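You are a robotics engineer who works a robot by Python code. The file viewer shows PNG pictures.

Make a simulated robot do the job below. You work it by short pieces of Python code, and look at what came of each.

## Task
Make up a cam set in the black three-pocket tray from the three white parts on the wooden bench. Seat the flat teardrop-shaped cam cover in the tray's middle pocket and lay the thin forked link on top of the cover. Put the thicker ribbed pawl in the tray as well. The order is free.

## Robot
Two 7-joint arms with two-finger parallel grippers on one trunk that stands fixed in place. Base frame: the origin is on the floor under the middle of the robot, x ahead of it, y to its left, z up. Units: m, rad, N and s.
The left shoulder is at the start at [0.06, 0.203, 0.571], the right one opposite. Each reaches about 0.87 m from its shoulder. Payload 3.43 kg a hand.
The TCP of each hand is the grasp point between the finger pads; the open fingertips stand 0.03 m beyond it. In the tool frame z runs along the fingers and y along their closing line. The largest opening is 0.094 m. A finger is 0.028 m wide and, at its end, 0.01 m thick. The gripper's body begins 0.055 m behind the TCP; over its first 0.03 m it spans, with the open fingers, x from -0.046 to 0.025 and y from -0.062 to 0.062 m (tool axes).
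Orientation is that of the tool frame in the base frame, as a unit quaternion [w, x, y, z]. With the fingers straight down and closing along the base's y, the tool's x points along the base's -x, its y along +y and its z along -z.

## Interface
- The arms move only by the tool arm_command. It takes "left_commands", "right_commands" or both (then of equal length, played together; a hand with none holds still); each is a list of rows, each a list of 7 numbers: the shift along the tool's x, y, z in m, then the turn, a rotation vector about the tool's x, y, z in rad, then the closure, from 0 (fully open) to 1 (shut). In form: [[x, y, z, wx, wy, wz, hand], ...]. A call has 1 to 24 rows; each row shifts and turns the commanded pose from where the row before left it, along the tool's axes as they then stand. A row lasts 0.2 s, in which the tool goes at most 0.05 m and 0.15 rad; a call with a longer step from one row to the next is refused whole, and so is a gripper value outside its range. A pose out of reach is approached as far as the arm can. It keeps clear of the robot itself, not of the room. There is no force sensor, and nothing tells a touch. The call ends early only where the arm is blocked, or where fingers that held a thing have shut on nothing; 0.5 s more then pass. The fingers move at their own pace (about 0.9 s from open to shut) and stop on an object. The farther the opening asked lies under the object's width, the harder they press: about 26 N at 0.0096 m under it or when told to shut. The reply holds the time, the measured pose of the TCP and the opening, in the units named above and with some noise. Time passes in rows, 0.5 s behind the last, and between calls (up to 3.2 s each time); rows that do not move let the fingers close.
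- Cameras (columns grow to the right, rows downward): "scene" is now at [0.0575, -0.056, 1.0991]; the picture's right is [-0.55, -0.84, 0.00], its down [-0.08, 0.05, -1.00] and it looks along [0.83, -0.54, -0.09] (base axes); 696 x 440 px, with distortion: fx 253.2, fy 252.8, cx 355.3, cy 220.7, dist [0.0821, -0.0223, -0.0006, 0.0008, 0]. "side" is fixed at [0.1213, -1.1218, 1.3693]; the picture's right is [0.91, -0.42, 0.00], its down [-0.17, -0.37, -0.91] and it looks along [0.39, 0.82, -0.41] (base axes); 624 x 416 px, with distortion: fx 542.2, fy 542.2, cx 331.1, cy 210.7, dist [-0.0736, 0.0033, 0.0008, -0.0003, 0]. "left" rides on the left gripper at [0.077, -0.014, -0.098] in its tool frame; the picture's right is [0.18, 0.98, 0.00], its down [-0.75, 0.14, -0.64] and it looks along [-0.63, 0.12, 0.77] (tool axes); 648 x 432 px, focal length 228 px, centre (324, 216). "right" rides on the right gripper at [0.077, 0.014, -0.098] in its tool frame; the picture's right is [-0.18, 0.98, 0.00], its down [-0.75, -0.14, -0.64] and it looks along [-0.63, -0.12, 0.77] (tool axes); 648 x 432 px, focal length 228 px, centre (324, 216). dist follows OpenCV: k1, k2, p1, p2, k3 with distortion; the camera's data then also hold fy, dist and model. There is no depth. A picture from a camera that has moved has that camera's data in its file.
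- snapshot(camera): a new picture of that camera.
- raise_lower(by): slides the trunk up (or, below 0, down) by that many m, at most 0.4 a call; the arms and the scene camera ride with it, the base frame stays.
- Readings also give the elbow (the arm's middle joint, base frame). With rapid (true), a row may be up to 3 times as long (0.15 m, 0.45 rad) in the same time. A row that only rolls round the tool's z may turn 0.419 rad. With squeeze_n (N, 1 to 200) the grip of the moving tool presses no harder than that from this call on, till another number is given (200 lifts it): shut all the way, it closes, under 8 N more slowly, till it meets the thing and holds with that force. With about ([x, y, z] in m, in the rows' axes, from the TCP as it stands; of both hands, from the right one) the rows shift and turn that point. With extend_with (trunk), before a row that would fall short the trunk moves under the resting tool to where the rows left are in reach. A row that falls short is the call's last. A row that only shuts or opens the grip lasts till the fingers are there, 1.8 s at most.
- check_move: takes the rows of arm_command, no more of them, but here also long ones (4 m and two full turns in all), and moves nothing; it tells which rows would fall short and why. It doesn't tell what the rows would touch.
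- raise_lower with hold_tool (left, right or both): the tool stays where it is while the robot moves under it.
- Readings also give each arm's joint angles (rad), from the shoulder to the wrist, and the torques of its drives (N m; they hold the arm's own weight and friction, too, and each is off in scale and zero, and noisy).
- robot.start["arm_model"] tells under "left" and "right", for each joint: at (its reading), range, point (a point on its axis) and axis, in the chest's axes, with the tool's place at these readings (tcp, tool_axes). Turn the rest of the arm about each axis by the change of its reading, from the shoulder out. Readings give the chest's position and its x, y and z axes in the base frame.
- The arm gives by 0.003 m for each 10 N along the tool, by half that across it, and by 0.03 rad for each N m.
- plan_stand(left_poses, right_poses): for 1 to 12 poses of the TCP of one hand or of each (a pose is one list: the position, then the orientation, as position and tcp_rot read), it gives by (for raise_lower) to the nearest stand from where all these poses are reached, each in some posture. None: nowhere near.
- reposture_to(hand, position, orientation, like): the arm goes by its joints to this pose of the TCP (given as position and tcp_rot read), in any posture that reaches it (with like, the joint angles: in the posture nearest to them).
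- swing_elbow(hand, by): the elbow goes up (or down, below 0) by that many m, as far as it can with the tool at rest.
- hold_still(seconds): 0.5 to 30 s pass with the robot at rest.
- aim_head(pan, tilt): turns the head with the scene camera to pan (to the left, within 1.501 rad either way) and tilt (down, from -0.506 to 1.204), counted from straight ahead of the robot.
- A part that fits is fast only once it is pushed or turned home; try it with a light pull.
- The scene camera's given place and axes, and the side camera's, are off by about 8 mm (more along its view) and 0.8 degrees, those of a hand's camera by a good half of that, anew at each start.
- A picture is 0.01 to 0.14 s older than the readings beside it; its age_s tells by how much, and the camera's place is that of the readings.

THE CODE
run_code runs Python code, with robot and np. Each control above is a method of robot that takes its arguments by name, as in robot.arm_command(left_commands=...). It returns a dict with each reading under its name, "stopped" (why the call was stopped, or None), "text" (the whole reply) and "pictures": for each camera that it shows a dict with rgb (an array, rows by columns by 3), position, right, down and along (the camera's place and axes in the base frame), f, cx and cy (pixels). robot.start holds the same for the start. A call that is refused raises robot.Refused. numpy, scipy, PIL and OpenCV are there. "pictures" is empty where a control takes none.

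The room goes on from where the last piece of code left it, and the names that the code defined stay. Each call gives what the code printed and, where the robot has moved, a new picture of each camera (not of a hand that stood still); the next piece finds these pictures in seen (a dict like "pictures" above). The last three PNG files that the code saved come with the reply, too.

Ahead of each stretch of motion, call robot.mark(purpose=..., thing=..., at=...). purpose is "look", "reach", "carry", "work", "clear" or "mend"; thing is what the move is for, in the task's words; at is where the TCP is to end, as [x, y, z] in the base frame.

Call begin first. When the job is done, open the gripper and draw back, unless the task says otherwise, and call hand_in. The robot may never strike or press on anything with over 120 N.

Request:
begin()

```text
The code runs in /workdir/runs/start0.
time_s: 0.0
left_position: [0.426, 0.2021, 0.8568]
left_tcp_rot: [-0.001, 0.0, 1.0, 0.001]
left_width: 0.0938
left_joint angles: [-0.569, 0.225, -0.185, 1.025, -0.314, 2.011, 0.267]
left_joint torques: [-2.39, -7.66, 1.47, -5.68, 0.01, 0.14, 0.07]
left_elbow: [0.1579, 0.2633, 0.8963]
right_position: [0.32, -0.2036, 0.8574]
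right_tcp_rot: [0.0, -0.001, 1.0, 0.001]
right_width: 0.094
right_joint angles: [-0.527, -0.068, 0.045, 1.375, -0.321, 2.007, 0.459]
right_joint torques: [-2.06, -3.38, 2.05, -5.71, -0.08, 0.01, -0.07]
right_elbow: [0.0718, -0.3123, 0.8974]
trunk travel left (down, up): [-0.126, 0.124]
chest position: [0.001, -0.0008, 0.5704]
chest axes: [[1.0, 0.0, -0.0016], [0.0, 1.0, 0.0001], [0.0016, -0.0001, 1.0]]
head pan, tilt: [-0.578, 0.091]
at 0 s; pictures: scene, right, left, side
```

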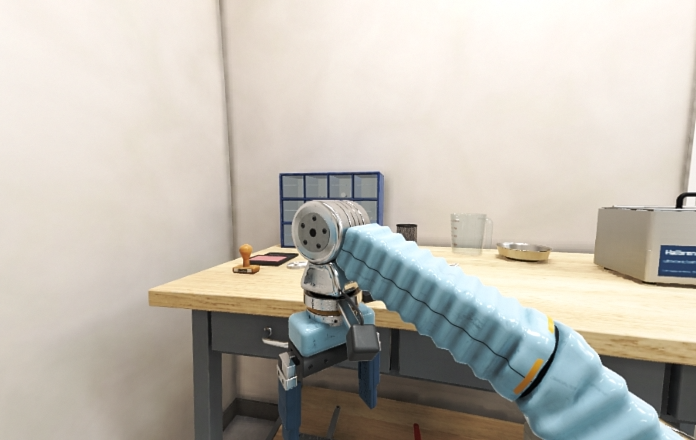

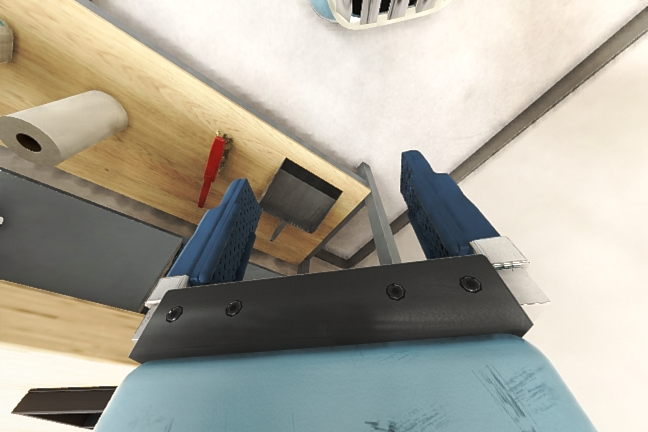

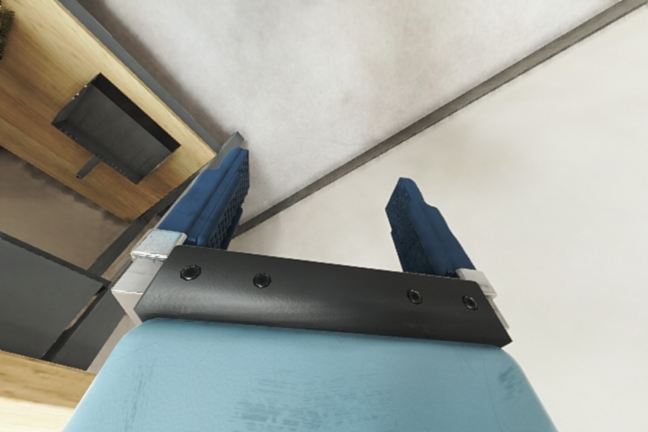

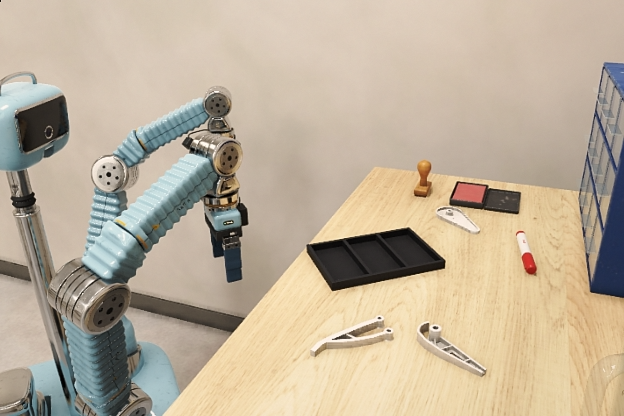

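```python
from PIL import Image
import cv2, json
S=robot.start
print(S.keys())
for k,v in S['pictures'].items():
    print(k,{a:(b if a!='rgb' else b.shape) for a,b in v.items()})
print(S['arm_model'])
def crop(p,box,s,name):
    im=Image.fromarray(p['rgb'] if isinstance(p,dict) else p).crop(box); im=im.resize((int(im.width*s),int(im.height*s)),Image.BICUBIC); im.save(name)
crop(S['pictures']['side'],(280,150,560,400),4,'a.png')
crop(S['pictures']['scene'],(140,160,500,340),3,'b.png')
```

```text
dict_keys(['stopped', 'text', 'time_s', 'left_position', 'left_tcp_rot', 'left_width', 'left_joint angles', 'left_joint torques', 'left_elbow', 'right_position', 'right_tcp_rot', 'right_width', 'right_joint angles', 'right_joint torques', 'right_elbow', 'trunk travel left (down, up)', 'chest position', 'chest axes', 'head pan, tilt', 'pictures', 'arm_model'])
scene {'position': array([ 0.0575, -0.056 ,  1.0991]), 'right': array([-5.459e-01, -8.379e-01,  8.000e-04]), 'down': array([-0.0782,  0.05  , -0.9957]), 'along': array([ 0.8342, -0.5436, -0.0928]), 'f': 253.2, 'cx': 355.3, 'cy': 220.7, 'fy': 252.8, 'dist': array([ 0.0821, -0.0223, -0.0006,  0.0008,  0.    ]), 'model': 'radial', 'age_s': 0.047, 'rgb': (440, 696, 3)}
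right {'position': array([ 0.2413, -0.1903,  0.9555]), 'right': array([1.824e-01, 9.832e-01, 5.000e-04]), 'down': array([ 0.7536, -0.1402,  0.6423]), 'along': array([ 0.6316, -0.1167, -0.7665]), 'f': 227.6, 'cx': 324.0, 'cy': 216.0, 'age_s': 0.048, 'rgb': (432, 648, 3)}
left {'position': array([0.3476, 0.1868, 0.954 ]), 'right': array([-0.1849,  0.9828, -0.0026]), 'down': array([0.7539, 0.1436, 0.6412]), 'along': array([ 0.6304,  0.1166, -0.7674]), 'f': 227.6, 'cx': 324.0, 'cy': 216.0, 'age_s': 0.029, 'rgb': (432, 648, 3)}
side {'position': array([ 0.1213, -1.1218,  1.3693]), 'right': array([ 0.9057, -0.4238,  0.    ]), 'down': array([-0.1749, -0.3738, -0.9108]), 'along': array([ 0.386 ,  0.825 , -0.4127]), 'f': 542.2, 'cx': 331.1, 'cy': 210.7, 'fy': 542.2, 'dist': array([-0.0736,  0.0033,  0.0008, -0.0003,  0.    ]), 'model': 'radial', 'age_s': 0.044, 'rgb': (416, 624, 3)}
{'left': {'at': [-0.56845, 0.22567, -0.1857, 1.02398, -0.31329, 2.01027, 0.26669], 'range': [[-2.25147, 2.25147], [-1.46608, 2.05949], [-2.56563, 2.56563], [0.03491, 2.56563], [-2.86234, 2.86234], [-2.00713, 2.00713], [-3.00197, 3.00197]], 'point': [[0.0593, 0.1474, -0.1509], [0.0591, 0.2029, 0.0011], [0.0783, 0.2257, 0.0997], [0.1564, 0.2637, 0.3266], [0.2334, 0.2543, 0.4014], [0.4212, 0.2029, 0.4936], [0.4214, 0.2029, 0.4236]], 'axis': [[-0.0015, 0.343, 0.9393], [0.5388, 0.7916, -0.2882], [-0.187, -0.2212, -0.9571], [0.3779, 0.8831, -0.2779], [-0.8718, 0.2384, -0.428], [0.2634, 0.9647, 0.0007], [-0.0029, 0.0001, 1.0]], 'slides': [False, False, False, False, False, False, False], 'tcp': [0.4218, 0.2029, 0.2886], 'tool_axes': [[-1.0, 0.0, -0.0029], [0.0, 1.0, -0.0001], [0.0029, -0.0001, -1.0]]}, 'right': {'at': [-0.52726, -0.06877, 0.0459, 1.37549, -0.32132, 2.00748, 0.45902], 'range': [[-2.25147, 2.25147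], [-1.46608, 2.05949], [-2.56563, 2.56563], [0.03491, 2.56563], [-2.86234, 2.86234], [-2.00713, 2.00713], [-3.00197, 3.00197]], 'point': [[0.0593, -0.1473, -0.1509], [0.0591, -0.2027, 0.0012], [0.0528, -0.2413, 0.0965], [0.0687, -0.3136, 0.3279], [0.1427, -0.2896, 0.4025], [0.3172, -0.2028, 0.4943], [0.3175, -0.2028, 0.4243]], 'axis': [[0.0015, 0.3428, -0.9394], [-0.5036, 0.8119, 0.2954], [-0.061, -0.3745, 0.9252], [-0.5427, 0.7904, 0.2842], [0.81, 0.4028, 0.4262], [-0.4446, 0.8957, -0.0016], [0.004, 0.0002, -1.0]], 'slides': [False, False, False, False, False, False, False], 'tcp': [0.318, -0.2027, 0.2893], 'tool_axes': [[-1.0, -0.0017, -0.004], [-0.0017, 1.0, 0.0002], [0.004, 0.0002, -1.0]]}}
at 0 s; pictures: a.png, b.png
```

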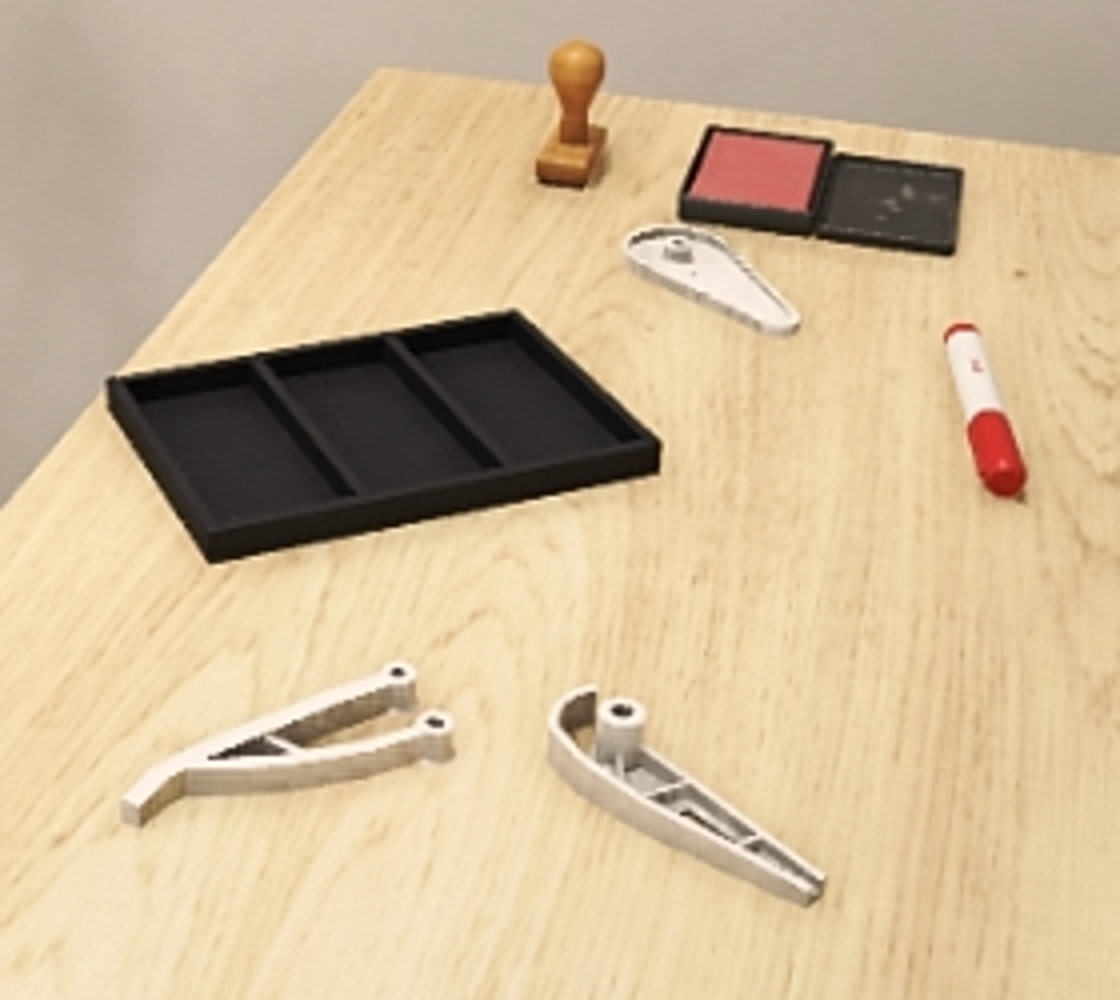

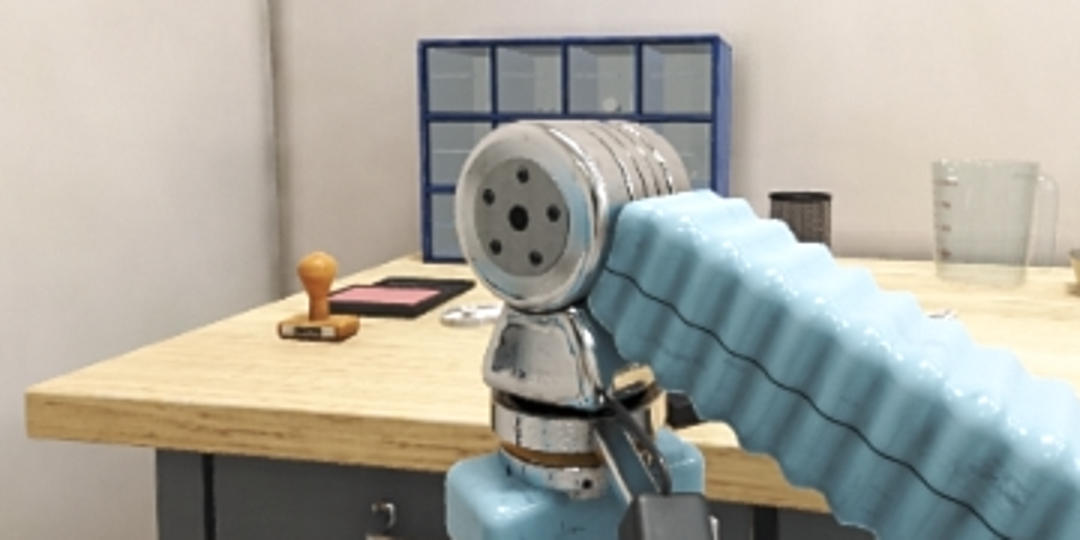

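```python
from scipy.spatial.transform import Rotation as Rot
def K(p): return np.array([[p['f'],0,p['cx']],[0,p.get('fy',p['f']),p['cy']],[0,0,1.]])
def Rm(p):
    M=np.array([p['right'],p['down'],p['along']]).T
    u,s,vt=np.linalg.svd(M); return u@vt
def ray(p,u,v):
    d=p.get('dist',None)
    if d is None: xy=np.array([(u-p['cx'])/p['f'],(v-p['cy'])/p['f']])
    else: xy=cv2.undistortPoints(np.array([[[u,v]]],float),K(p),np.array(d,float))[0,0]
    r=Rm(p)@np.array([xy[0],xy[1],1]); return np.array(p['position'],float),r/np.linalg.norm(r)
def onz(p,u,v,z):
    o,r=ray(p,u,v); return o+r*(z-o[2])/r[2]
def proj(p,X):
    X=np.atleast_2d(np.array(X,float)); c=(X-p['position'])@Rm(p)
    d=p.get('dist',None); d=np.zeros(5) if d is None else np.array(d,float)
    return cv2.projectPoints(c,np.zeros(3),np.zeros(3),K(p),d)[0][:,0]
def tri(obs):
    A=np.zeros((3,3));b=np.zeros(3);L=[]
    for p,u,v in obs:
        o,r=ray(p,u,v);M=np.eye(3)-np.outer(r,r);A+=M;b+=M@o;L.append((o,M))
    X=np.linalg.solve(A,b); return X,[round(float(np.linalg.norm(M@(X-o))),4) for o,M in L]
np.set_printoptions(precision=4,suppress=True)
sd=S['pictures']['side'];sc=S['pictures']['scene']
a=lambda x,y:(280+x/4-.5,150+y/4-.5)
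b=lambda x,y:(140+x/3-.5,160+y/3-.5)
print('corner',tri([(sd,*a(379,68)),(sc,*b(26,391))]))
print('stamp knob',tri([(sd,*a(577,68)),(sc,*b(317,272))]))
print('pad',tri([(sd,*a(756,172)),(sc,*b(385,295))]))
for z in (0.90,0.92):
  print(z)
  for n,q in dict(t1=(110,380),t2=(515,311),t3=(660,442),t4=(212,535)).items(): print(n,onz(sd,*a(*q),z+.015))
  for n,q in dict(t3b=(660,472),t4b=(212,561),e1=(379,68),e2=(0,507),cov_boss=(678,255),cov_tip=(795,328),linktip=(132,822),l1=(397,705),l2=(435,758),pawlboss=(620,760),pawltip=(815,900)).items(): print(n,onz(sd,*a(*q),z))
```

```text
corner (array([0.7762, 0.0178, 0.8969]), [0.003, 0.003])
stamp knob (array([ 0.7904, -0.1786,  0.9585]), [0.0032, 0.0032])
pad (array([ 0.8616, -0.254 ,  0.9123]), [0.0027, 0.0027])
0.9
t1 [ 0.4453 -0.3278  0.915 ]
t2 [ 0.647  -0.3451  0.915 ]
t3 [ 0.6346 -0.4787  0.915 ]
t4 [ 0.4314 -0.4643  0.915 ]
t3b [ 0.6362 -0.4788  0.9   ]
t4b [ 0.4334 -0.4601  0.9   ]
e1 [0.7766 0.0179 0.9   ]
e2 [ 0.3712 -0.3858  0.9   ]
cov_boss [ 0.7773 -0.2993  0.9   ]
cov_tip [ 0.7779 -0.3935  0.9   ]
linktip [ 0.3416 -0.5929  0.9   ]
l1 [ 0.4529 -0.5741  0.9   ]
l2 [ 0.4498 -0.6062  0.9   ]
pawlboss [ 0.507  -0.6348  0.9   ]
pawltip [ 0.5218 -0.721   0.9   ]
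0.92
t1 [ 0.431  -0.3628  0.935 ]
t2 [ 0.6238 -0.3793  0.935 ]
t3 [ 0.612 -0.507  0.935]
t4 [ 0.4177 -0.4933  0.935 ]
t3b [ 0.6142 -0.5062  0.92  ]
t4b [ 0.4201 -0.4883  0.92  ]
e1 [ 0.7487 -0.0306  0.92  ]
e2 [ 0.3606 -0.4172  0.92  ]
cov_boss [ 0.7494 -0.3344  0.92  ]
cov_tip [ 0.7499 -0.4245  0.92  ]
linktip [ 0.3322 -0.6154  0.92  ]
l1 [ 0.4388 -0.5974  0.92  ]
l2 [ 0.4358 -0.6282  0.92  ]
pawlboss [ 0.4905 -0.6555  0.92  ]
pawltip [ 0.5048 -0.7381  0.92  ]
at 0 s; pictures: none, as the robot has not moved
```

```python
def ortho(p,x0,x1,y0,y1,z,res,name,grid=0.05,gain=1.0):
    # picture: right = +x, up = +y
    xs=np.arange(x0,x1,res);ys=np.arange(y1,y0,-res)
    X,Y=np.meshgrid(xs,ys);P=np.stack([X.ravel(),Y.ravel(),np.full(X.size,z)],1)
    c=(P-p['position'])@Rm(p); x=c[:,0]/c[:,2];y=c[:,1]/c[:,2]
    d=p.get('dist',None)
    if d is not None:
        r2=x*x+y*y;k=1+d[0]*r2+d[1]*r2*r2+d[4]*r2**3
        x,y=x*k+2*d[2]*x*y+d[3]*(r2+2*x*x),y*k+d[2]*(r2+2*y*y)+2*d[3]*x*y
    u=p['f']*x+p['cx'];v=p.get('fy',p['f'])*y+p['cy'];u[c[:,2]<=0]=-99
    im=cv2.remap(np.ascontiguousarray(p['rgb']),u.reshape(X.shape).astype('f4'),v.reshape(X.shape).astype('f4'),cv2.INTER_CUBIC)
    if gain!=1: im=(255*(im/255.)**(1/gain)).astype('u1')
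    if grid:
        for gx in np.arange(np.ceil(x0/grid)*grid,x1,grid):
            i=int(round((gx-x0)/res));cv2.putText(im,'%.2f'%gx,(i+2,12),0,.4,(0,0,255),1)
            for gy in np.arange(np.ceil(y0/grid)*grid,y1,grid):
                j=int(round((y1-gy)/res));cv2.drawMarker(im,(i,j),(0,0,255),0,6,1)
        for gy in np.arange(np.ceil(y0/grid)*grid,y1,grid):
            j=int(round((y1-gy)/res));cv2.putText(im,'%.2f'%gy,(2,j-2),0,.4,(0,0,255),1)
    if name: Image.fromarray(im).save(name)
    return im
def avg(cam,n=6):
    ps=[robot.snapshot(camera=cam)['pictures'][cam] for i in range(n)]
    p=dict(ps[-1]);p['rgb']=np.mean([q['rgb'].astype(float) for q in ps],0).round().astype('u1')
    for k in ('position','right','down','along'): p[k]=np.mean([q[k] for q in ps],0)
    return p
sd0=avg('side',4)
ortho(sd0,0.3,0.95,-0.78,-0.15,0.905,0.0006,'a.png')
crop(sd0,(425,195,490,245),14,'b.png')
crop(sd0,(300,305,500,385),7,'c.png')
AM=S['arm_model']['right']
def fk(q,chest,full=False):
    R=np.eye(3);t=np.zeros(3);pts=[]
    for i in range(7):
        p=np.array(AM['point'][i]);ax=np.array(AM['axis'][i]);ax/=np.linalg.norm(ax)
        pts.append(R@p+t+chest)
        Ri=Rot.from_rotvec(ax*(q[i]-AM['at'][i])).as_matrix()
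        t=t+R@(p-Ri@p);R=R@Ri
    P=R@np.array(AM['tcp'])+t+chest;Rt=R@np.array(AM['tool_axes']).T
    return (P,Rt,pts) if full else (P,Rt)
from scipy.optimize import least_squares
rg=np.array(AM['range'])
def ik(P,R,chest,q0):
    q0=np.clip(q0,rg[:,0]+1e-3,rg[:,1]-1e-3)
    def f(q):
        p,r=fk(q,chest);return np.r_[(p-P),0.2*Rot.from_matrix(r@R.T).as_rotvec(),0.0005*(q-q0)]
    s=least_squares(f,q0,bounds=(rg[:,0],rg[:,1]));return s.x,np.linalg.norm(s.fun[:6])
print(fk(S['right_joint angles'],np.array(S['chest position'])))
```

```text
(array([ 0.3194, -0.2036,  0.8596]), array([[-1.    , -0.0009,  0.0036],
       [-0.0009,  1.    ,  0.0006],
       [-0.0036,  0.0006, -1.    ]]))
at 0 s; pictures: a.png, b.png, c.png
```

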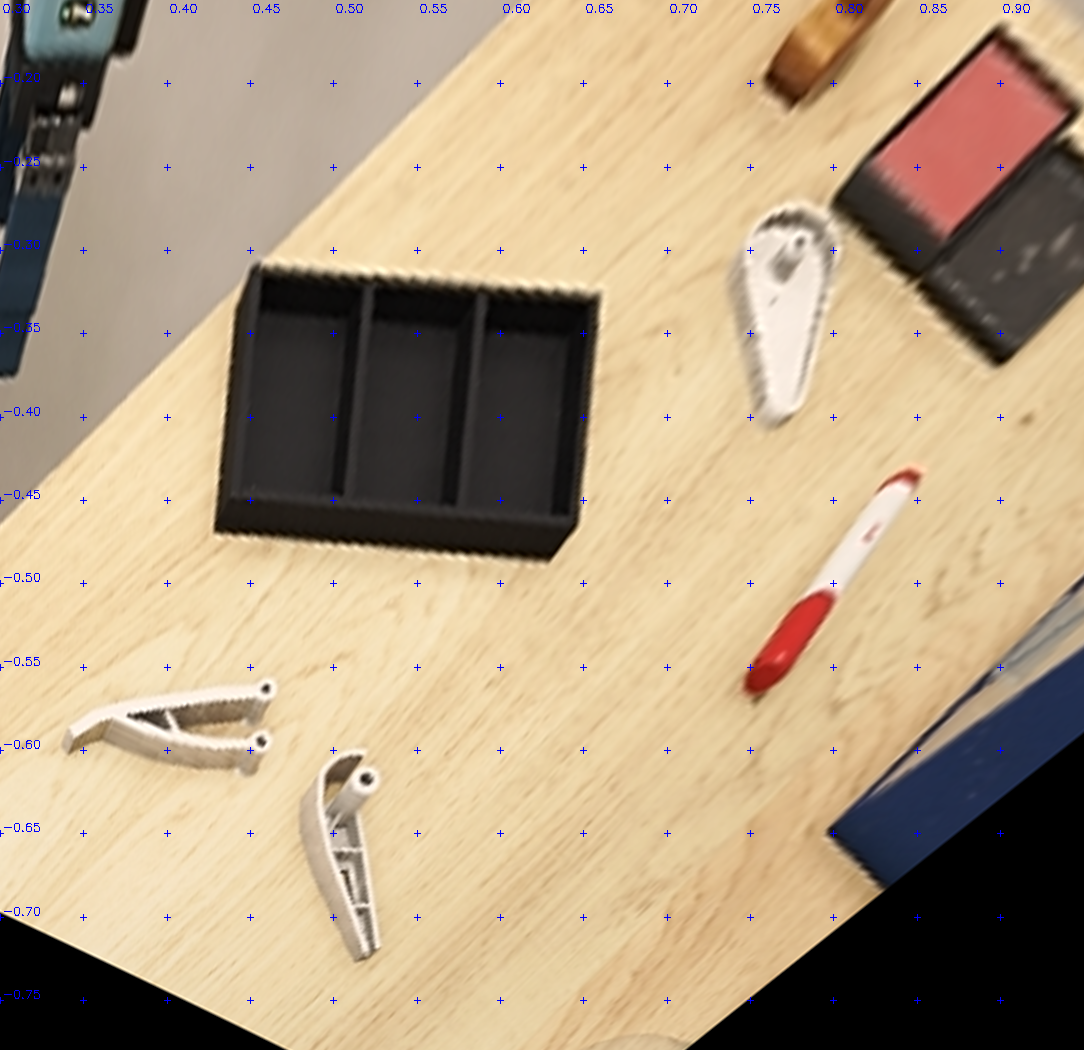

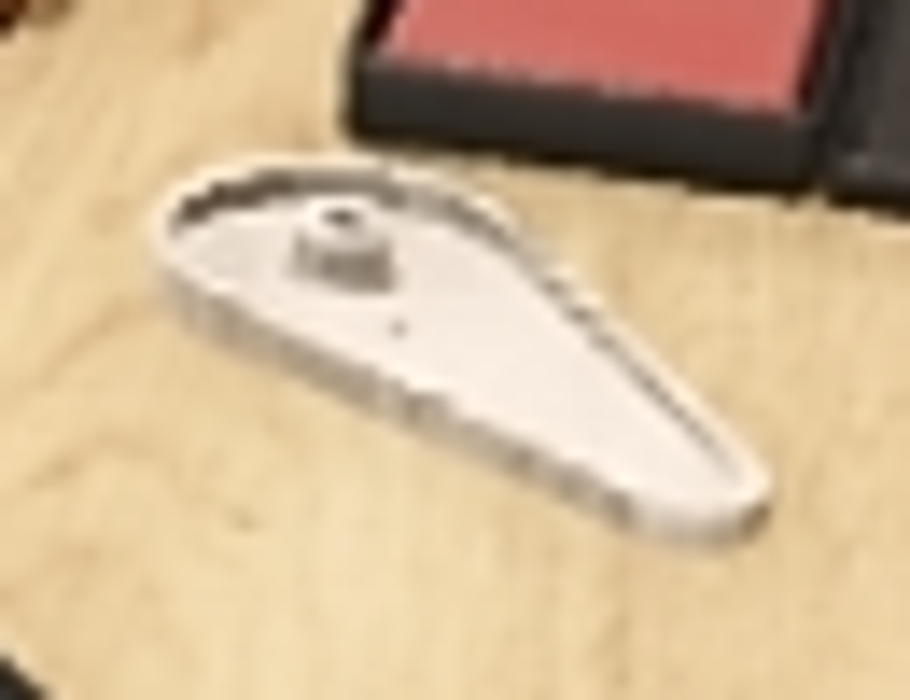

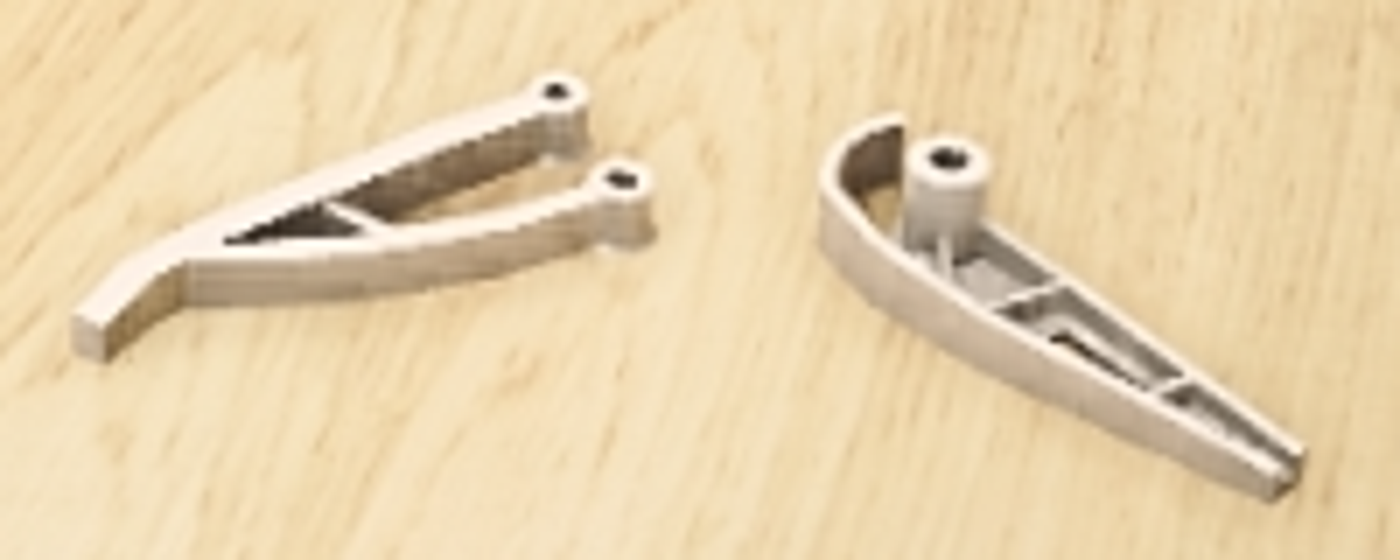

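```python
R0=np.diag([-1.,1,-1])
def RR(yaw,tilt,roll=0):
    # fingers lean outward (toward heading yaw) by tilt; closing line horizontal; deg
    return (Rot.from_euler('z',yaw,degrees=True)*Rot.from_euler('y',-tilt,degrees=True)).as_matrix()@R0@Rot.from_euler('z',roll,degrees=True).as_matrix()
def quat(R): x,y,z,w=Rot.from_matrix(R).as_quat(); return [w,x,y,z]
def mat(q): return Rot.from_quat([q[1],q[2],q[3],q[0]]).as_matrix()
print(RR(0,30))
q0=np.array(S['right_joint angles']);chU=np.array([0.001,-0.0008,0.694])
for n,P in dict(boss=(0.775,-0.305,0.903),covmid=(0.772,-0.35,0.903),tray=(0.54,-0.40,0.907),link=(0.40,-0.59,0.902),pawl=(0.505,-0.66,0.902)).items():
    yaw=np.degrees(np.arctan2(P[1]+.203,P[0]-.06))
    for t in (0,10,20,30,35,40,45,50,60):
        R=RR(yaw,t);T=np.array(P)-0.03*R[:,2]+[0,0,0.014*np.sin(np.radians(t))]
        q,e=ik(T,R,chU,q0)
        r=robot.plan_stand(right_poses=[list(T)+quat(R)])
        print(n,round(yaw),t,round(e,4),q.round(2),r.get('by'),r['text'][:80])
```

```text
[[-0.866  0.     0.5  ]
 [ 0.     1.     0.   ]
 [-0.5    0.    -0.866]]
boss -8 0 0.1321 [-0.12  0.87 -0.22  0.22 -0.22  1.58  0.03] None by: None
boss -8 10 0.1049 [-0.13  0.86 -0.22  0.22 -0.22  1.51  0.03] None by: None
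boss -8 20 0.0774 [-0.13  0.86 -0.24  0.22 -0.21  1.44  0.02] None by: None
boss -8 30 0.0497 [-0.1   0.86  0.01  0.22 -0.44  1.37  0.05] None by: None
boss -8 35 0.0358 [-0.1   0.86  0.05  0.22 -0.48  1.34  0.05] None by: None
boss -8 40 0.0219 [-0.1   0.86  0.06  0.22 -0.49  1.3   0.06] None by: None
boss -8 45 0.0081 [-0.1   0.86  0.02  0.22 -0.46  1.26  0.05] None by: None
boss -8 50 0.0 [-0.11  0.71 -0.03  0.53 -0.45  1.04  0.13] None by: None
boss -8 60 0.0 [-0.13  0.53 -0.08  0.96 -0.57  0.65  0.29] None by: None
covmid -12 0 0.1348 [-0.07  0.85 -0.25  0.22 -0.19  1.56  0.02] None by: None
covmid -12 10 0.1076 [-0.07  0.85 -0.22  0.22 -0.22  1.49  0.03] None by: None
covmid -12 20 0.0801 [-0.07  0.84 -0.18  0.22 -0.27  1.42  0.03] None by: None
covmid -12 30 0.0524 [-0.04  0.84  0.01  0.22 -0.45  1.36  0.05] None by: None
covmid -12 35 0.0386 [-0.04  0.84  0.02  0.22 -0.46  1.32  0.05] None by: None
covmid -12 40 0.0247 [-0.04  0.84  0.05  0.22 -0.48  1.28  0.05] None by: None
covmid -12 45 0.0109 [-0.04  0.84  0.03  0.22 -0.47  1.24  0.05] None by: None
covmid -12 50 0.0 [-0.05  0.74 -0.03  0.44 -0.44  1.08  0.1 ] None by: None
covmid -12 60 0.0 [-0.08  0.52 -0.09  0.93 -0.54  0.66  0.28] None by: None
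tray -22 0 0.0188 [-0.1   0.6  -0.6   0.42 -0.    2.01  0.  ] None by: None
tray -22 10 0.0 [-0.    0.47 -0.11  0.58 -0.36  1.87  0.13] None by: None
tray -22 20 0.0 [-0.1   0.26 -0.18  0.96 -0.39  1.55  0.21] None by: None
tray -22 30 0.0 [-0.19  0.11 -0.22  1.22 -0.48  1.29  0.29] 0.1 by: 0.1
tray -22 35 0.0 [-0.23  0.05 -0.23  1.34 -0.55  1.17  0.35] 0.1 by: 0.1
tray -22 40 0.0 [-0.26 -0.01 -0.24  1.44 -0.62  1.06  0.41] 0.1 by: 0.1
tray -22 45 0.0 [-0.27 -0.07 -0.23  1.54 -0.71  0.95  0.49] 0.1 by: 0.1
tray -22 50 0.0 [-0.28 -0.11 -0.23  1.64 -0.81  0.85  0.58] 0.1 by: 0.1
tray -22 60 0.0 [-0.28 -0.19 -0.22  1.81 -1.08  0.67  0.83] 0.1 by: 0.1
link -49 0 0.0145 [ 0.36  0.44 -0.56  0.44 -0.    2.01  0.  ] None by: None
link -49 10 0.0 [ 0.36  0.28 -0.31  0.67 -0.23  1.81  0.09] None by: None
link -49 20 0.0 [ 0.11  0.09 -0.45  1.01 -0.33  1.51  0.18] 0.1 by: 0.1
link -49 30 0.0 [-0.07 -0.07 -0.49  1.26 -0.53  1.28  0.33] 0.1 by: 0.1
link -49 35 0.0 [-0.12 -0.14 -0.48  1.37 -0.64  1.19  0.41] 0.1 by: 0.1
link -49 40 0.0 [-0.15 -0.21 -0.46  1.48 -0.75  1.1   0.5 ] 0.1 by: 0.1
link -49 45 0.0 [-0.16 -0.27 -0.44  1.58 -0.86  1.02  0.59] 0.1 by: 0.1
link -49 50 0.0 [-0.17 -0.32 -0.42  1.67 -0.98  0.94  0.69] 0.1 by: 0.1
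link -49 60 0.0 [-0.22 -0.4  -0.43  1.84 -1.29  0.82  0.94] 0.1 by: 0.1
pawl -46 0 0.0826 [ 0.47  0.61 -0.4   0.22 -0.03  1.81  0.  ] None by: None
pawl -46 10 0.0562 [ 0.49  0.59 -0.25  0.22 -0.17  1.74  0.02] None by: None
pawl -46 20 0.0292 [ 0.49  0.58 -0.18  0.22 -0.23  1.67  0.03] None by: None
pawl -46 30 0.0018 [ 0.5   0.57 -0.07  0.22 -0.33  1.61  0.04] None by: None
pawl -46 35 0.0 [ 0.39  0.36 -0.25  0.68 -0.27  1.3   0.09] None by: None
pawl -46 40 0.0 [ 0.29  0.25 -0.34  0.89 -0.29  1.11  0.13] None by: None
pawl -46 45 0.0 [ 0.21  0.18 -0.4   1.06 -0.35  0.94  0.18] 0.1 by: 0.1
pawl -46 50 0.0 [ 0.14  0.12 -0.44  1.19 -0.44  0.8   0.26] 0.1 by: 0.1
pawl -46 60 0.0 [ 0.04  0.02 -0.5   1.42 -0.72  0.53  0.5 ] 0.1 by: 0.1
at 0 s; pictures: scene, side
```

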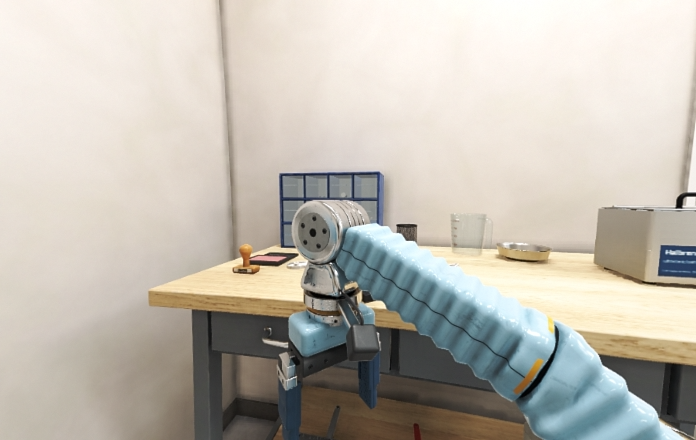

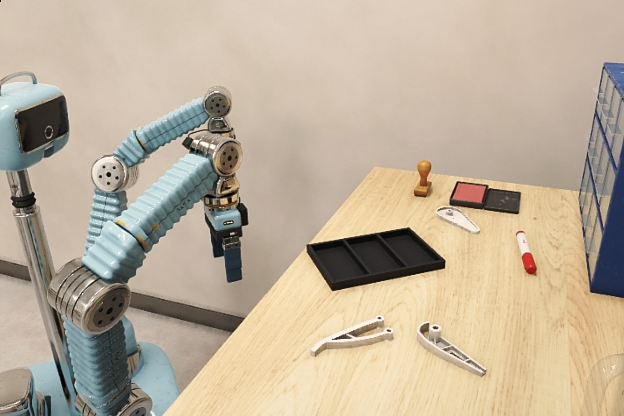

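```python
robot.mark(purpose="reach",thing="cam cover",at=[0.32,-0.204,0.981])
r=robot.raise_lower(by=0.124);print(r['text'])
cur=r
sd1=avg('side',4)
crop(sd1,(180,90,290,230),7,'a.png')
h0=avg('right',3)
crop(h0,(130,130,560,330),2.5,'b.png')
```

```text
time_s: 2.0
left_position: [0.4241, 0.2027, 0.9795]
left_tcp_rot: [-0.002, 0.0, 1.0, 0.001]
left_width: 0.0938
left_joint angles: [-0.567, 0.223, -0.183, 1.03, -0.314, 2.007, 0.269]
left_joint torques: [-2.68, -7.43, 1.27, -5.9, 0.06, 0.22, 0.02]
left_elbow: [0.158, 0.2626, 1.021]
right_position: [0.3208, -0.202, 0.9795]
right_tcp_rot: [0.0, -0.001, 1.0, 0.001]
right_width: 0.094
right_joint angles: [-0.51, -0.068, 0.059, 1.379, -0.319, 2.004, 0.457]
right_joint torques: [-2.51, -3.16, 2.34, -5.88, -0.1, 0.09, -0.06]
right_elbow: [0.0719, -0.3124, 1.0218]
trunk travel left (down, up): [-0.25, 0.0]
chest position: [0.0015, 0.0, 0.6938]
chest axes: [[1.0, 0.0, -0.0017], [0.0, 1.0, 0.0001], [0.0017, -0.0001, 1.0]]
head pan, tilt: [-0.578, 0.091]
at 2 s; pictures: scene, right, left, side, a.png, b.png
```

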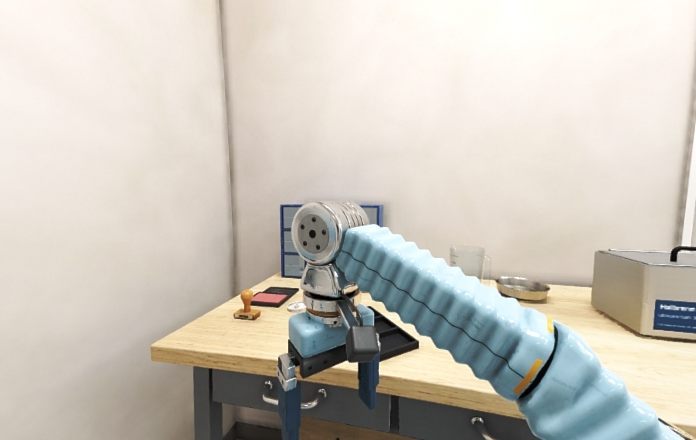

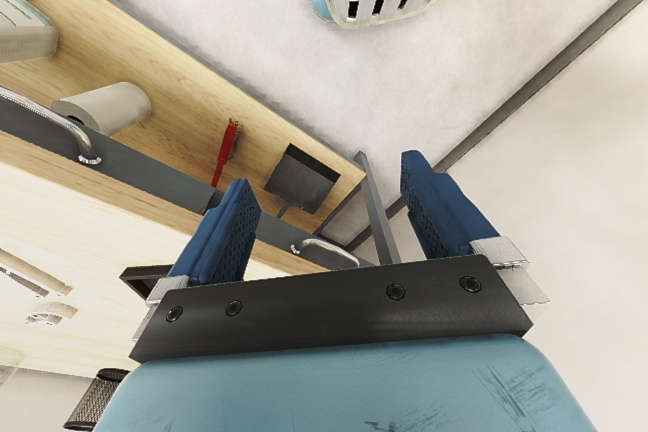

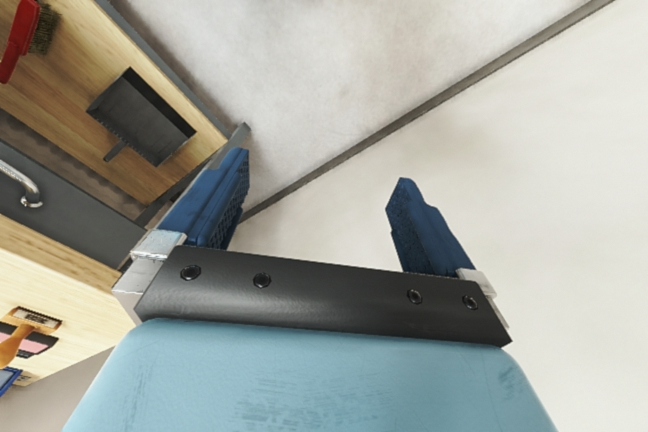

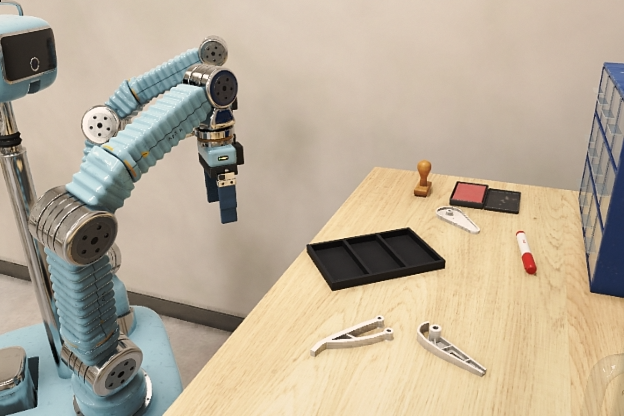

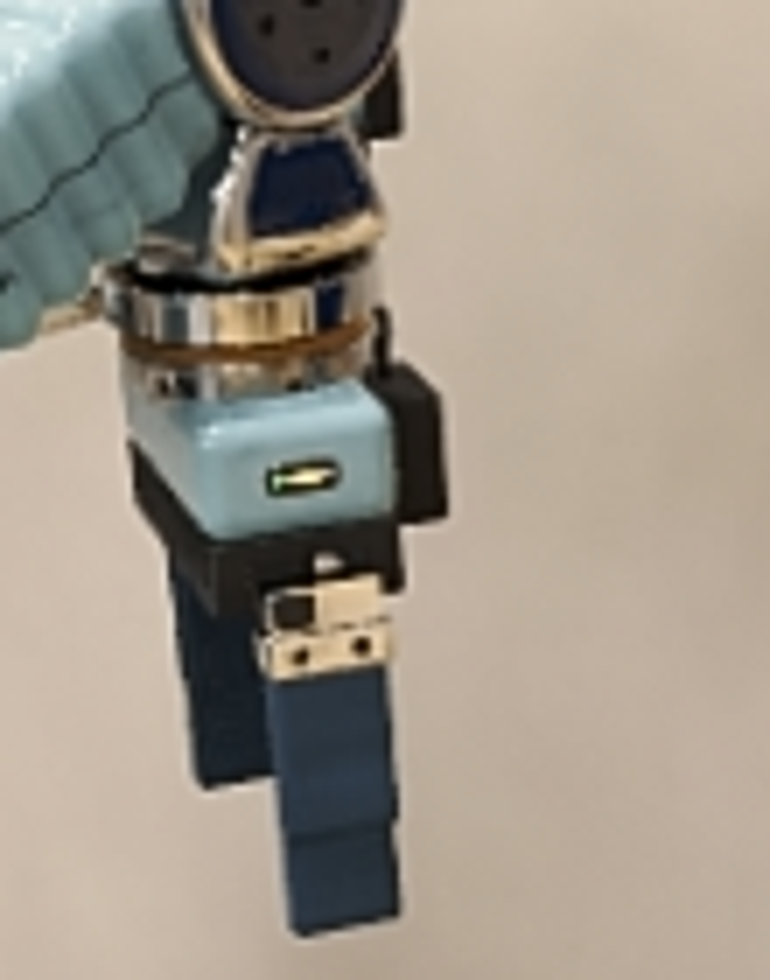

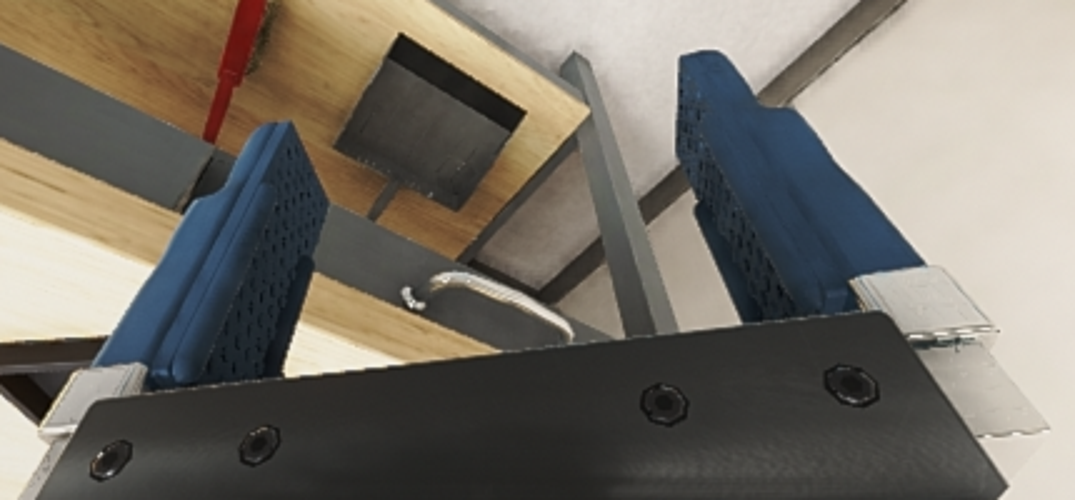

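```python
def pose(r): return np.array(r['right_position']),mat(r['right_tcp_rot'])
P,R=pose(cur)
for sx in (1,-1):
  for sy in (-1,1): print(sx,sy,proj(h0,P+R@np.array([.014*sx,.047*sy,.03])))
crop(h0,(215,165,285,235),10,'a.png');crop(h0,(380,140,450,210),10,'b.png')
def row(P0,Ra,P1,Rb,g): return list(Ra.T@(P1-P0))+list(Rot.from_matrix(Ra.T@Rb).as_rotvec())+[g]
def path(W0,W1,n,ease=False):
    # W = x,y,z,yaw,tilt,roll
    out=[]
    for i in range(1,n+1):
        s=i/n;w=np.array(W0)*(1-s)+np.array(W1)*s;out.append((w[:3],RR(*w[3:])))
    return out
def rows_of(P,R,poses,g):
    rs=[];g=np.broadcast_to(g,len(poses))
    for (p,r),gg in zip(poses,g): rs.append([float(x) for x in row(P,R,p,r,gg)]);P,R=p,r
    return rs
def tcp_from_corner(C,yaw,t):
    Rr=RR(yaw,t);return np.array(C)-Rr@np.array([.014,0,.03])
W0=[*P,0,0,0]
for t in (50,53,56,60):
  for roll in (-180,180,0):
    Wa=[*tcp_from_corner((0.76,-0.303,0.94),-4,t),-4,t,roll];Wb=[*tcp_from_corner((0.777,-0.305,0.903),-4,t),-4,t,roll]
    Wc=[*tcp_from_corner((0.543,-0.37,0.94),-5,t),-5,t,roll];Wd=[*tcp_from_corner((0.543,-0.37,0.907),-5,t),-5,t,roll]
    ps=path(W0,Wa,10)+path(Wa,Wb,1)+path(Wb,Wa,1)+path(Wa,Wc,4)+path(Wc,Wd,1)
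    c=robot.check_move(right_commands=rows_of(P,R,ps,0));print(t,roll,c['text'])
```

```text
1 -1 [[249.8284 174.7827]]
1 1 [[399.6854 149.1775]]
-1 -1 [[265.0035 208.5652]]
-1 1 [[398.6097 188.4352]]
50 -180 right hand would fall short: row 10, 11, 12 (row 10: the arm is stretched; short by 0.027 m and 0.192 rad; another posture of the arm reaches the last pose; with extend_with the robot looks for a place from which the rows are in reach)
50 180 right hand would fall short: row 10, 11, 12 (row 10: the arm is stretched; short by 0.027 m and 0.192 rad; another posture of the arm reaches the last pose; with extend_with the robot looks for a place from which the rows are in reach)
50 0 right hand would fall short: row 10, 11, 12 (row 10: the arm is stretched; short by 0.024 m and 0.052 rad; another posture of the arm reaches the last pose; with extend_with the robot looks for a place from which the rows are in reach)
53 -180 every row is in reach
53 180 every row is in reach
53 0 every row is in reach
56 -180 every row is in reach
56 180 every row is in reach
56 0 every row is in reach
60 -180 every row is in reach
60 180 every row is in reach
60 0 every row is in reach
at 2 s; pictures: scene, side, a.png, b.png
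```

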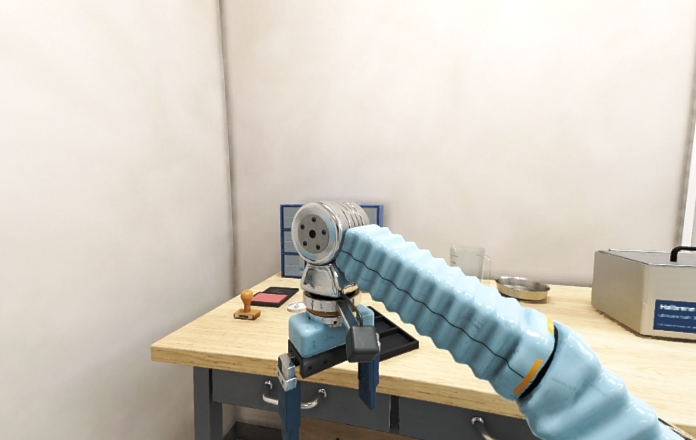

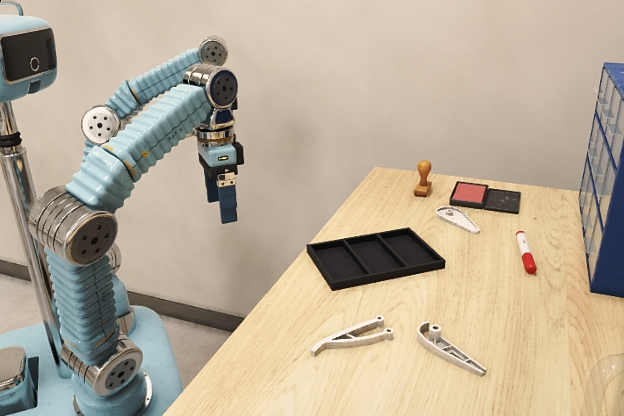

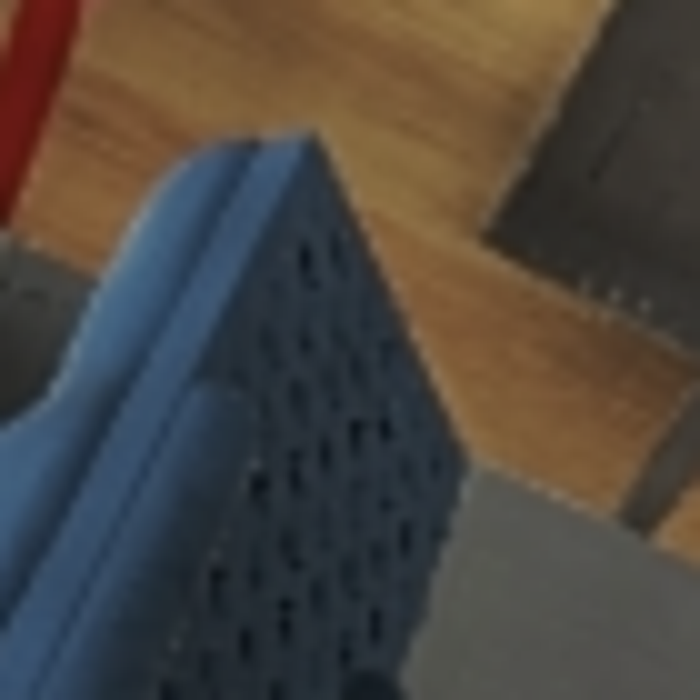

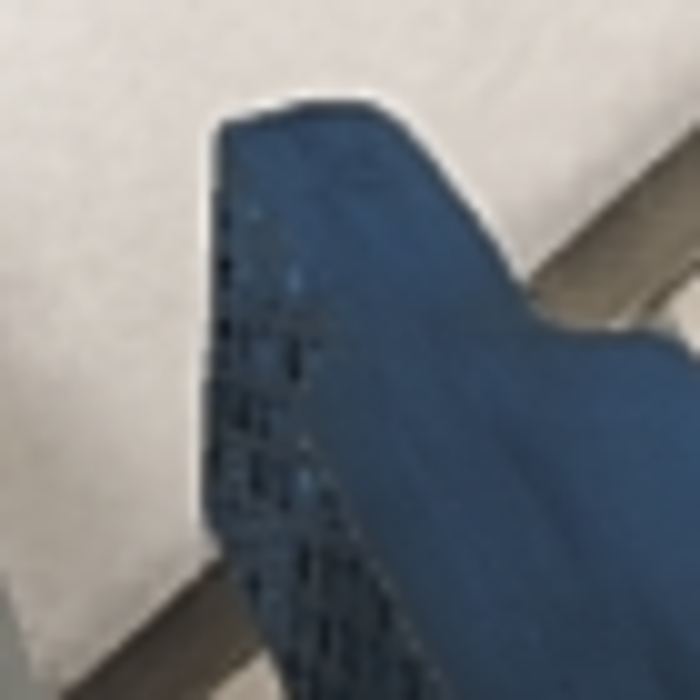

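```python
from scipy.interpolate import CubicSpline, PchipInterpolator
def traj(Ws,vmax=0.04,wmax=0.14,fn=None,nmin=2):
    # smooth path through waypoints (x,y,z,yaw,tilt,roll); returns poses, evenly timed with soft ends
    fn=fn or (lambda w:RR(*w[3:]))
    Ws=np.array(Ws,float)
    cost=lambda a,b:max(np.linalg.norm(a[:3]-b[:3])/vmax,Rot.from_matrix(fn(a).T@fn(b)).magnitude()/wmax,1e-6)
    k=np.r_[0,np.cumsum([cost(Ws[i],Ws[i+1]) for i in range(len(Ws)-1)])]
    sp=PchipInterpolator(k,Ws);u=np.linspace(0,k[-1],300);D=sp(u)
    c=np.r_[0,np.cumsum([cost(D[i],D[i+1]) for i in range(299)])]
    n=max(nmin,int(np.ceil(c[-1]+0.9)));w=np.ones(n);w[0]=w[-1]=0.55
    s=np.cumsum(w)/w.sum()*c[-1]
    return [(x[:3],fn(x)) for x in sp(np.interp(s,c,u))]
def blend(poses,P,R,Pn,Rn):
    # fade out the offset between the real start (P,R) and the nominal one
    n=len(poses);dp=P-Pn;dr=Rot.from_matrix(R@Rn.T).as_rotvec()
    return [(p+dp*(1-(i+1)/n),Rot.from_rotvec(dr*(1-(i+1)/n)).as_matrix()@r) for i,(p,r) in enumerate(poses)]
G=0.0
def go(Ws,g=None,dry=False,vmax=0.04,wmax=0.14,fn=None,gs=None,**kw):
    global cur,Wc,G
    fn=fn or (lambda w:RR(*w[3:]))
    P,R=pose(cur)
    ps=blend(traj([Wc]+list(Ws),vmax,wmax,fn),P,R,np.array(Wc[:3]),fn(np.array(Wc)))
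    g=G if g is None else g
    gg=np.linspace(G,g,len(ps)+1)[1:] if gs is None else np.interp(np.arange(1,len(ps)+1)/len(ps),gs,[G,g])
    rs=rows_of(P,R,ps,gg)
    c=robot.check_move(right_commands=rs[:24])['text']
    if dry or 'every row' not in c: print(len(rs),c);return
    for i in range(0,len(rs),24):
        cur=robot.arm_command(right_commands=rs[i:i+24],**kw)
        if cur['stopped']: print('STOP',cur['stopped']);break
    Wc=list(Ws[-1]);G=g;P,R=pose(cur)
    print(len(rs),'rows; pos',P,'err',P-ps[-1][0],'rot err',Rot.from_matrix(R@ps[-1][1].T).as_rotvec(),'w',cur['right_width'],'q',cur['right_joint angles'],'tq',cur['right_joint torques'],'chest',cur['chest position'])
gw=lambda w:1-w/0.094
Wc=[*pose(cur)[0],0,0,0]
views=[]
def view(n=4):
    p=avg('right',n);p['P'],p['R']=pose(cur);p['w']=cur['right_width'];views.append(p);return p
view()
robot.mark(purpose="reach",thing="cam cover",at=[0.76,-0.304,0.932])
go([[0.56,-0.285,0.99,-4,42,-150]],g=gw(0.04))
v=view();crop(v,(0,0,648,432),2,'a.png')
print(robot.snapshot(camera='right').keys())
```

```text
20 rows; pos [ 0.5602 -0.286   0.9903] err [ 0.0002 -0.001   0.0003] rot err [-0.0051  0.0044 -0.0041] w 0.04 q [-0.3, 0.106, -0.075, 1.223, -0.501, 1.157, -2.407] tq [-3.95, -8.72, 2.6, -7.21, -0.29, -0.75, -0.05] chest [0.0017, -0.0001, 0.6938]
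dict_keys(['stopped', 'text', 'taken', 'pictures'])
at 6 s; pictures: scene, right, side, a.png
```

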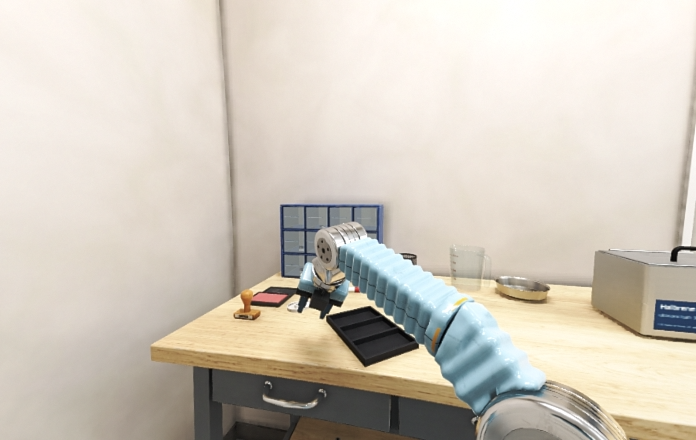

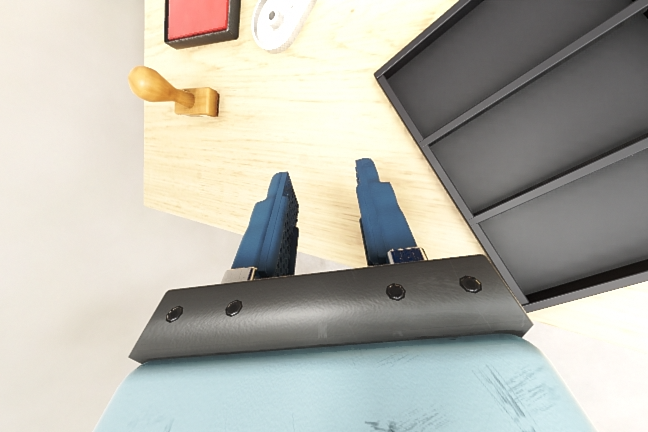

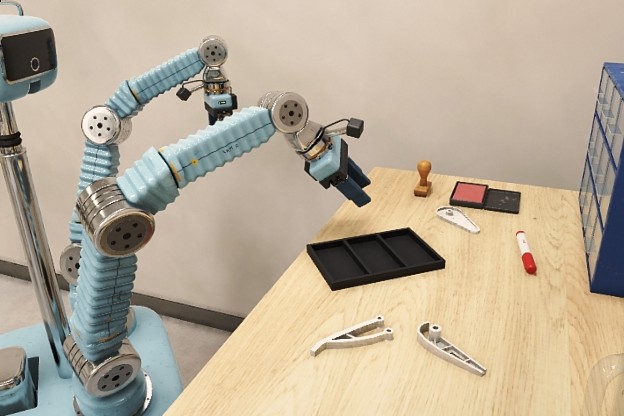

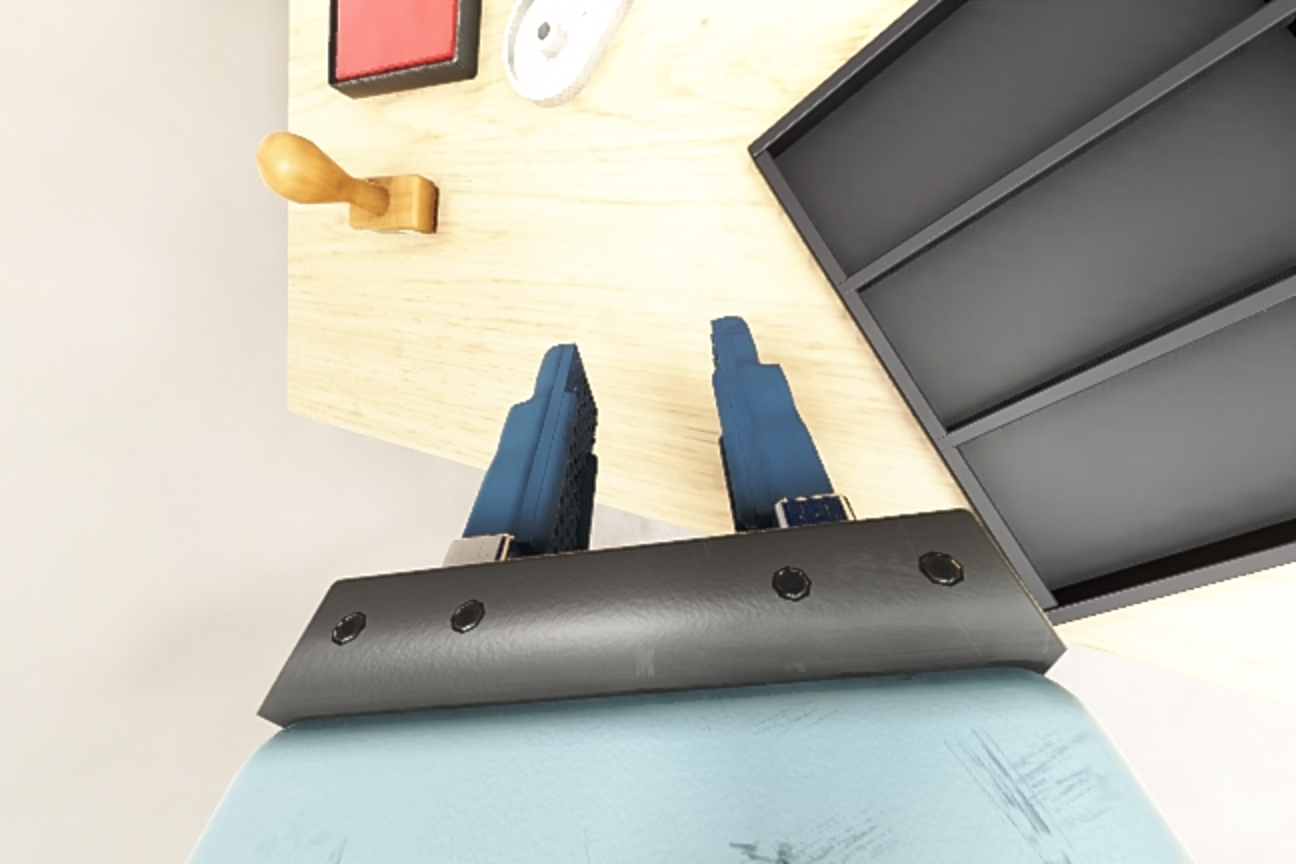

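```python
v1=views[1]
sc1=avg('scene',4)
crop(v1,(235,0,335,70),10,'a.png')
crop(sc1,(280,290,430,375),7,'b.png')
print('boss hole',tri([(v1,271.3,15.0),(sd0,425+342/14-.5,195+217/14-.5)]))
print('tray c',tri([(v1,374,74),(sd0,*a(515,311))]))
print('bench c',tri([(v1,143.5,204.5),(sd0,*a(379,68))]))
print('knob',tri([(v1,146,83),(sd0,*a(577,68))]))
ortho(v1,0.40,0.85,-0.52,-0.24,0.915,0.0004,'c.png',grid=0.02)
```

```text
boss hole (array([ 0.7588, -0.3183,  0.9159]), [0.0033, 0.0033])
tray c (array([ 0.6375, -0.3542,  0.9192]), [0.0033, 0.0033])
bench c (array([0.7642, 0.0011, 0.9059]), [0.0027, 0.0027])
knob (array([ 0.7852, -0.1849,  0.9628]), [0.002, 0.002])
at 6 s; pictures: a.png, b.png, c.png
```

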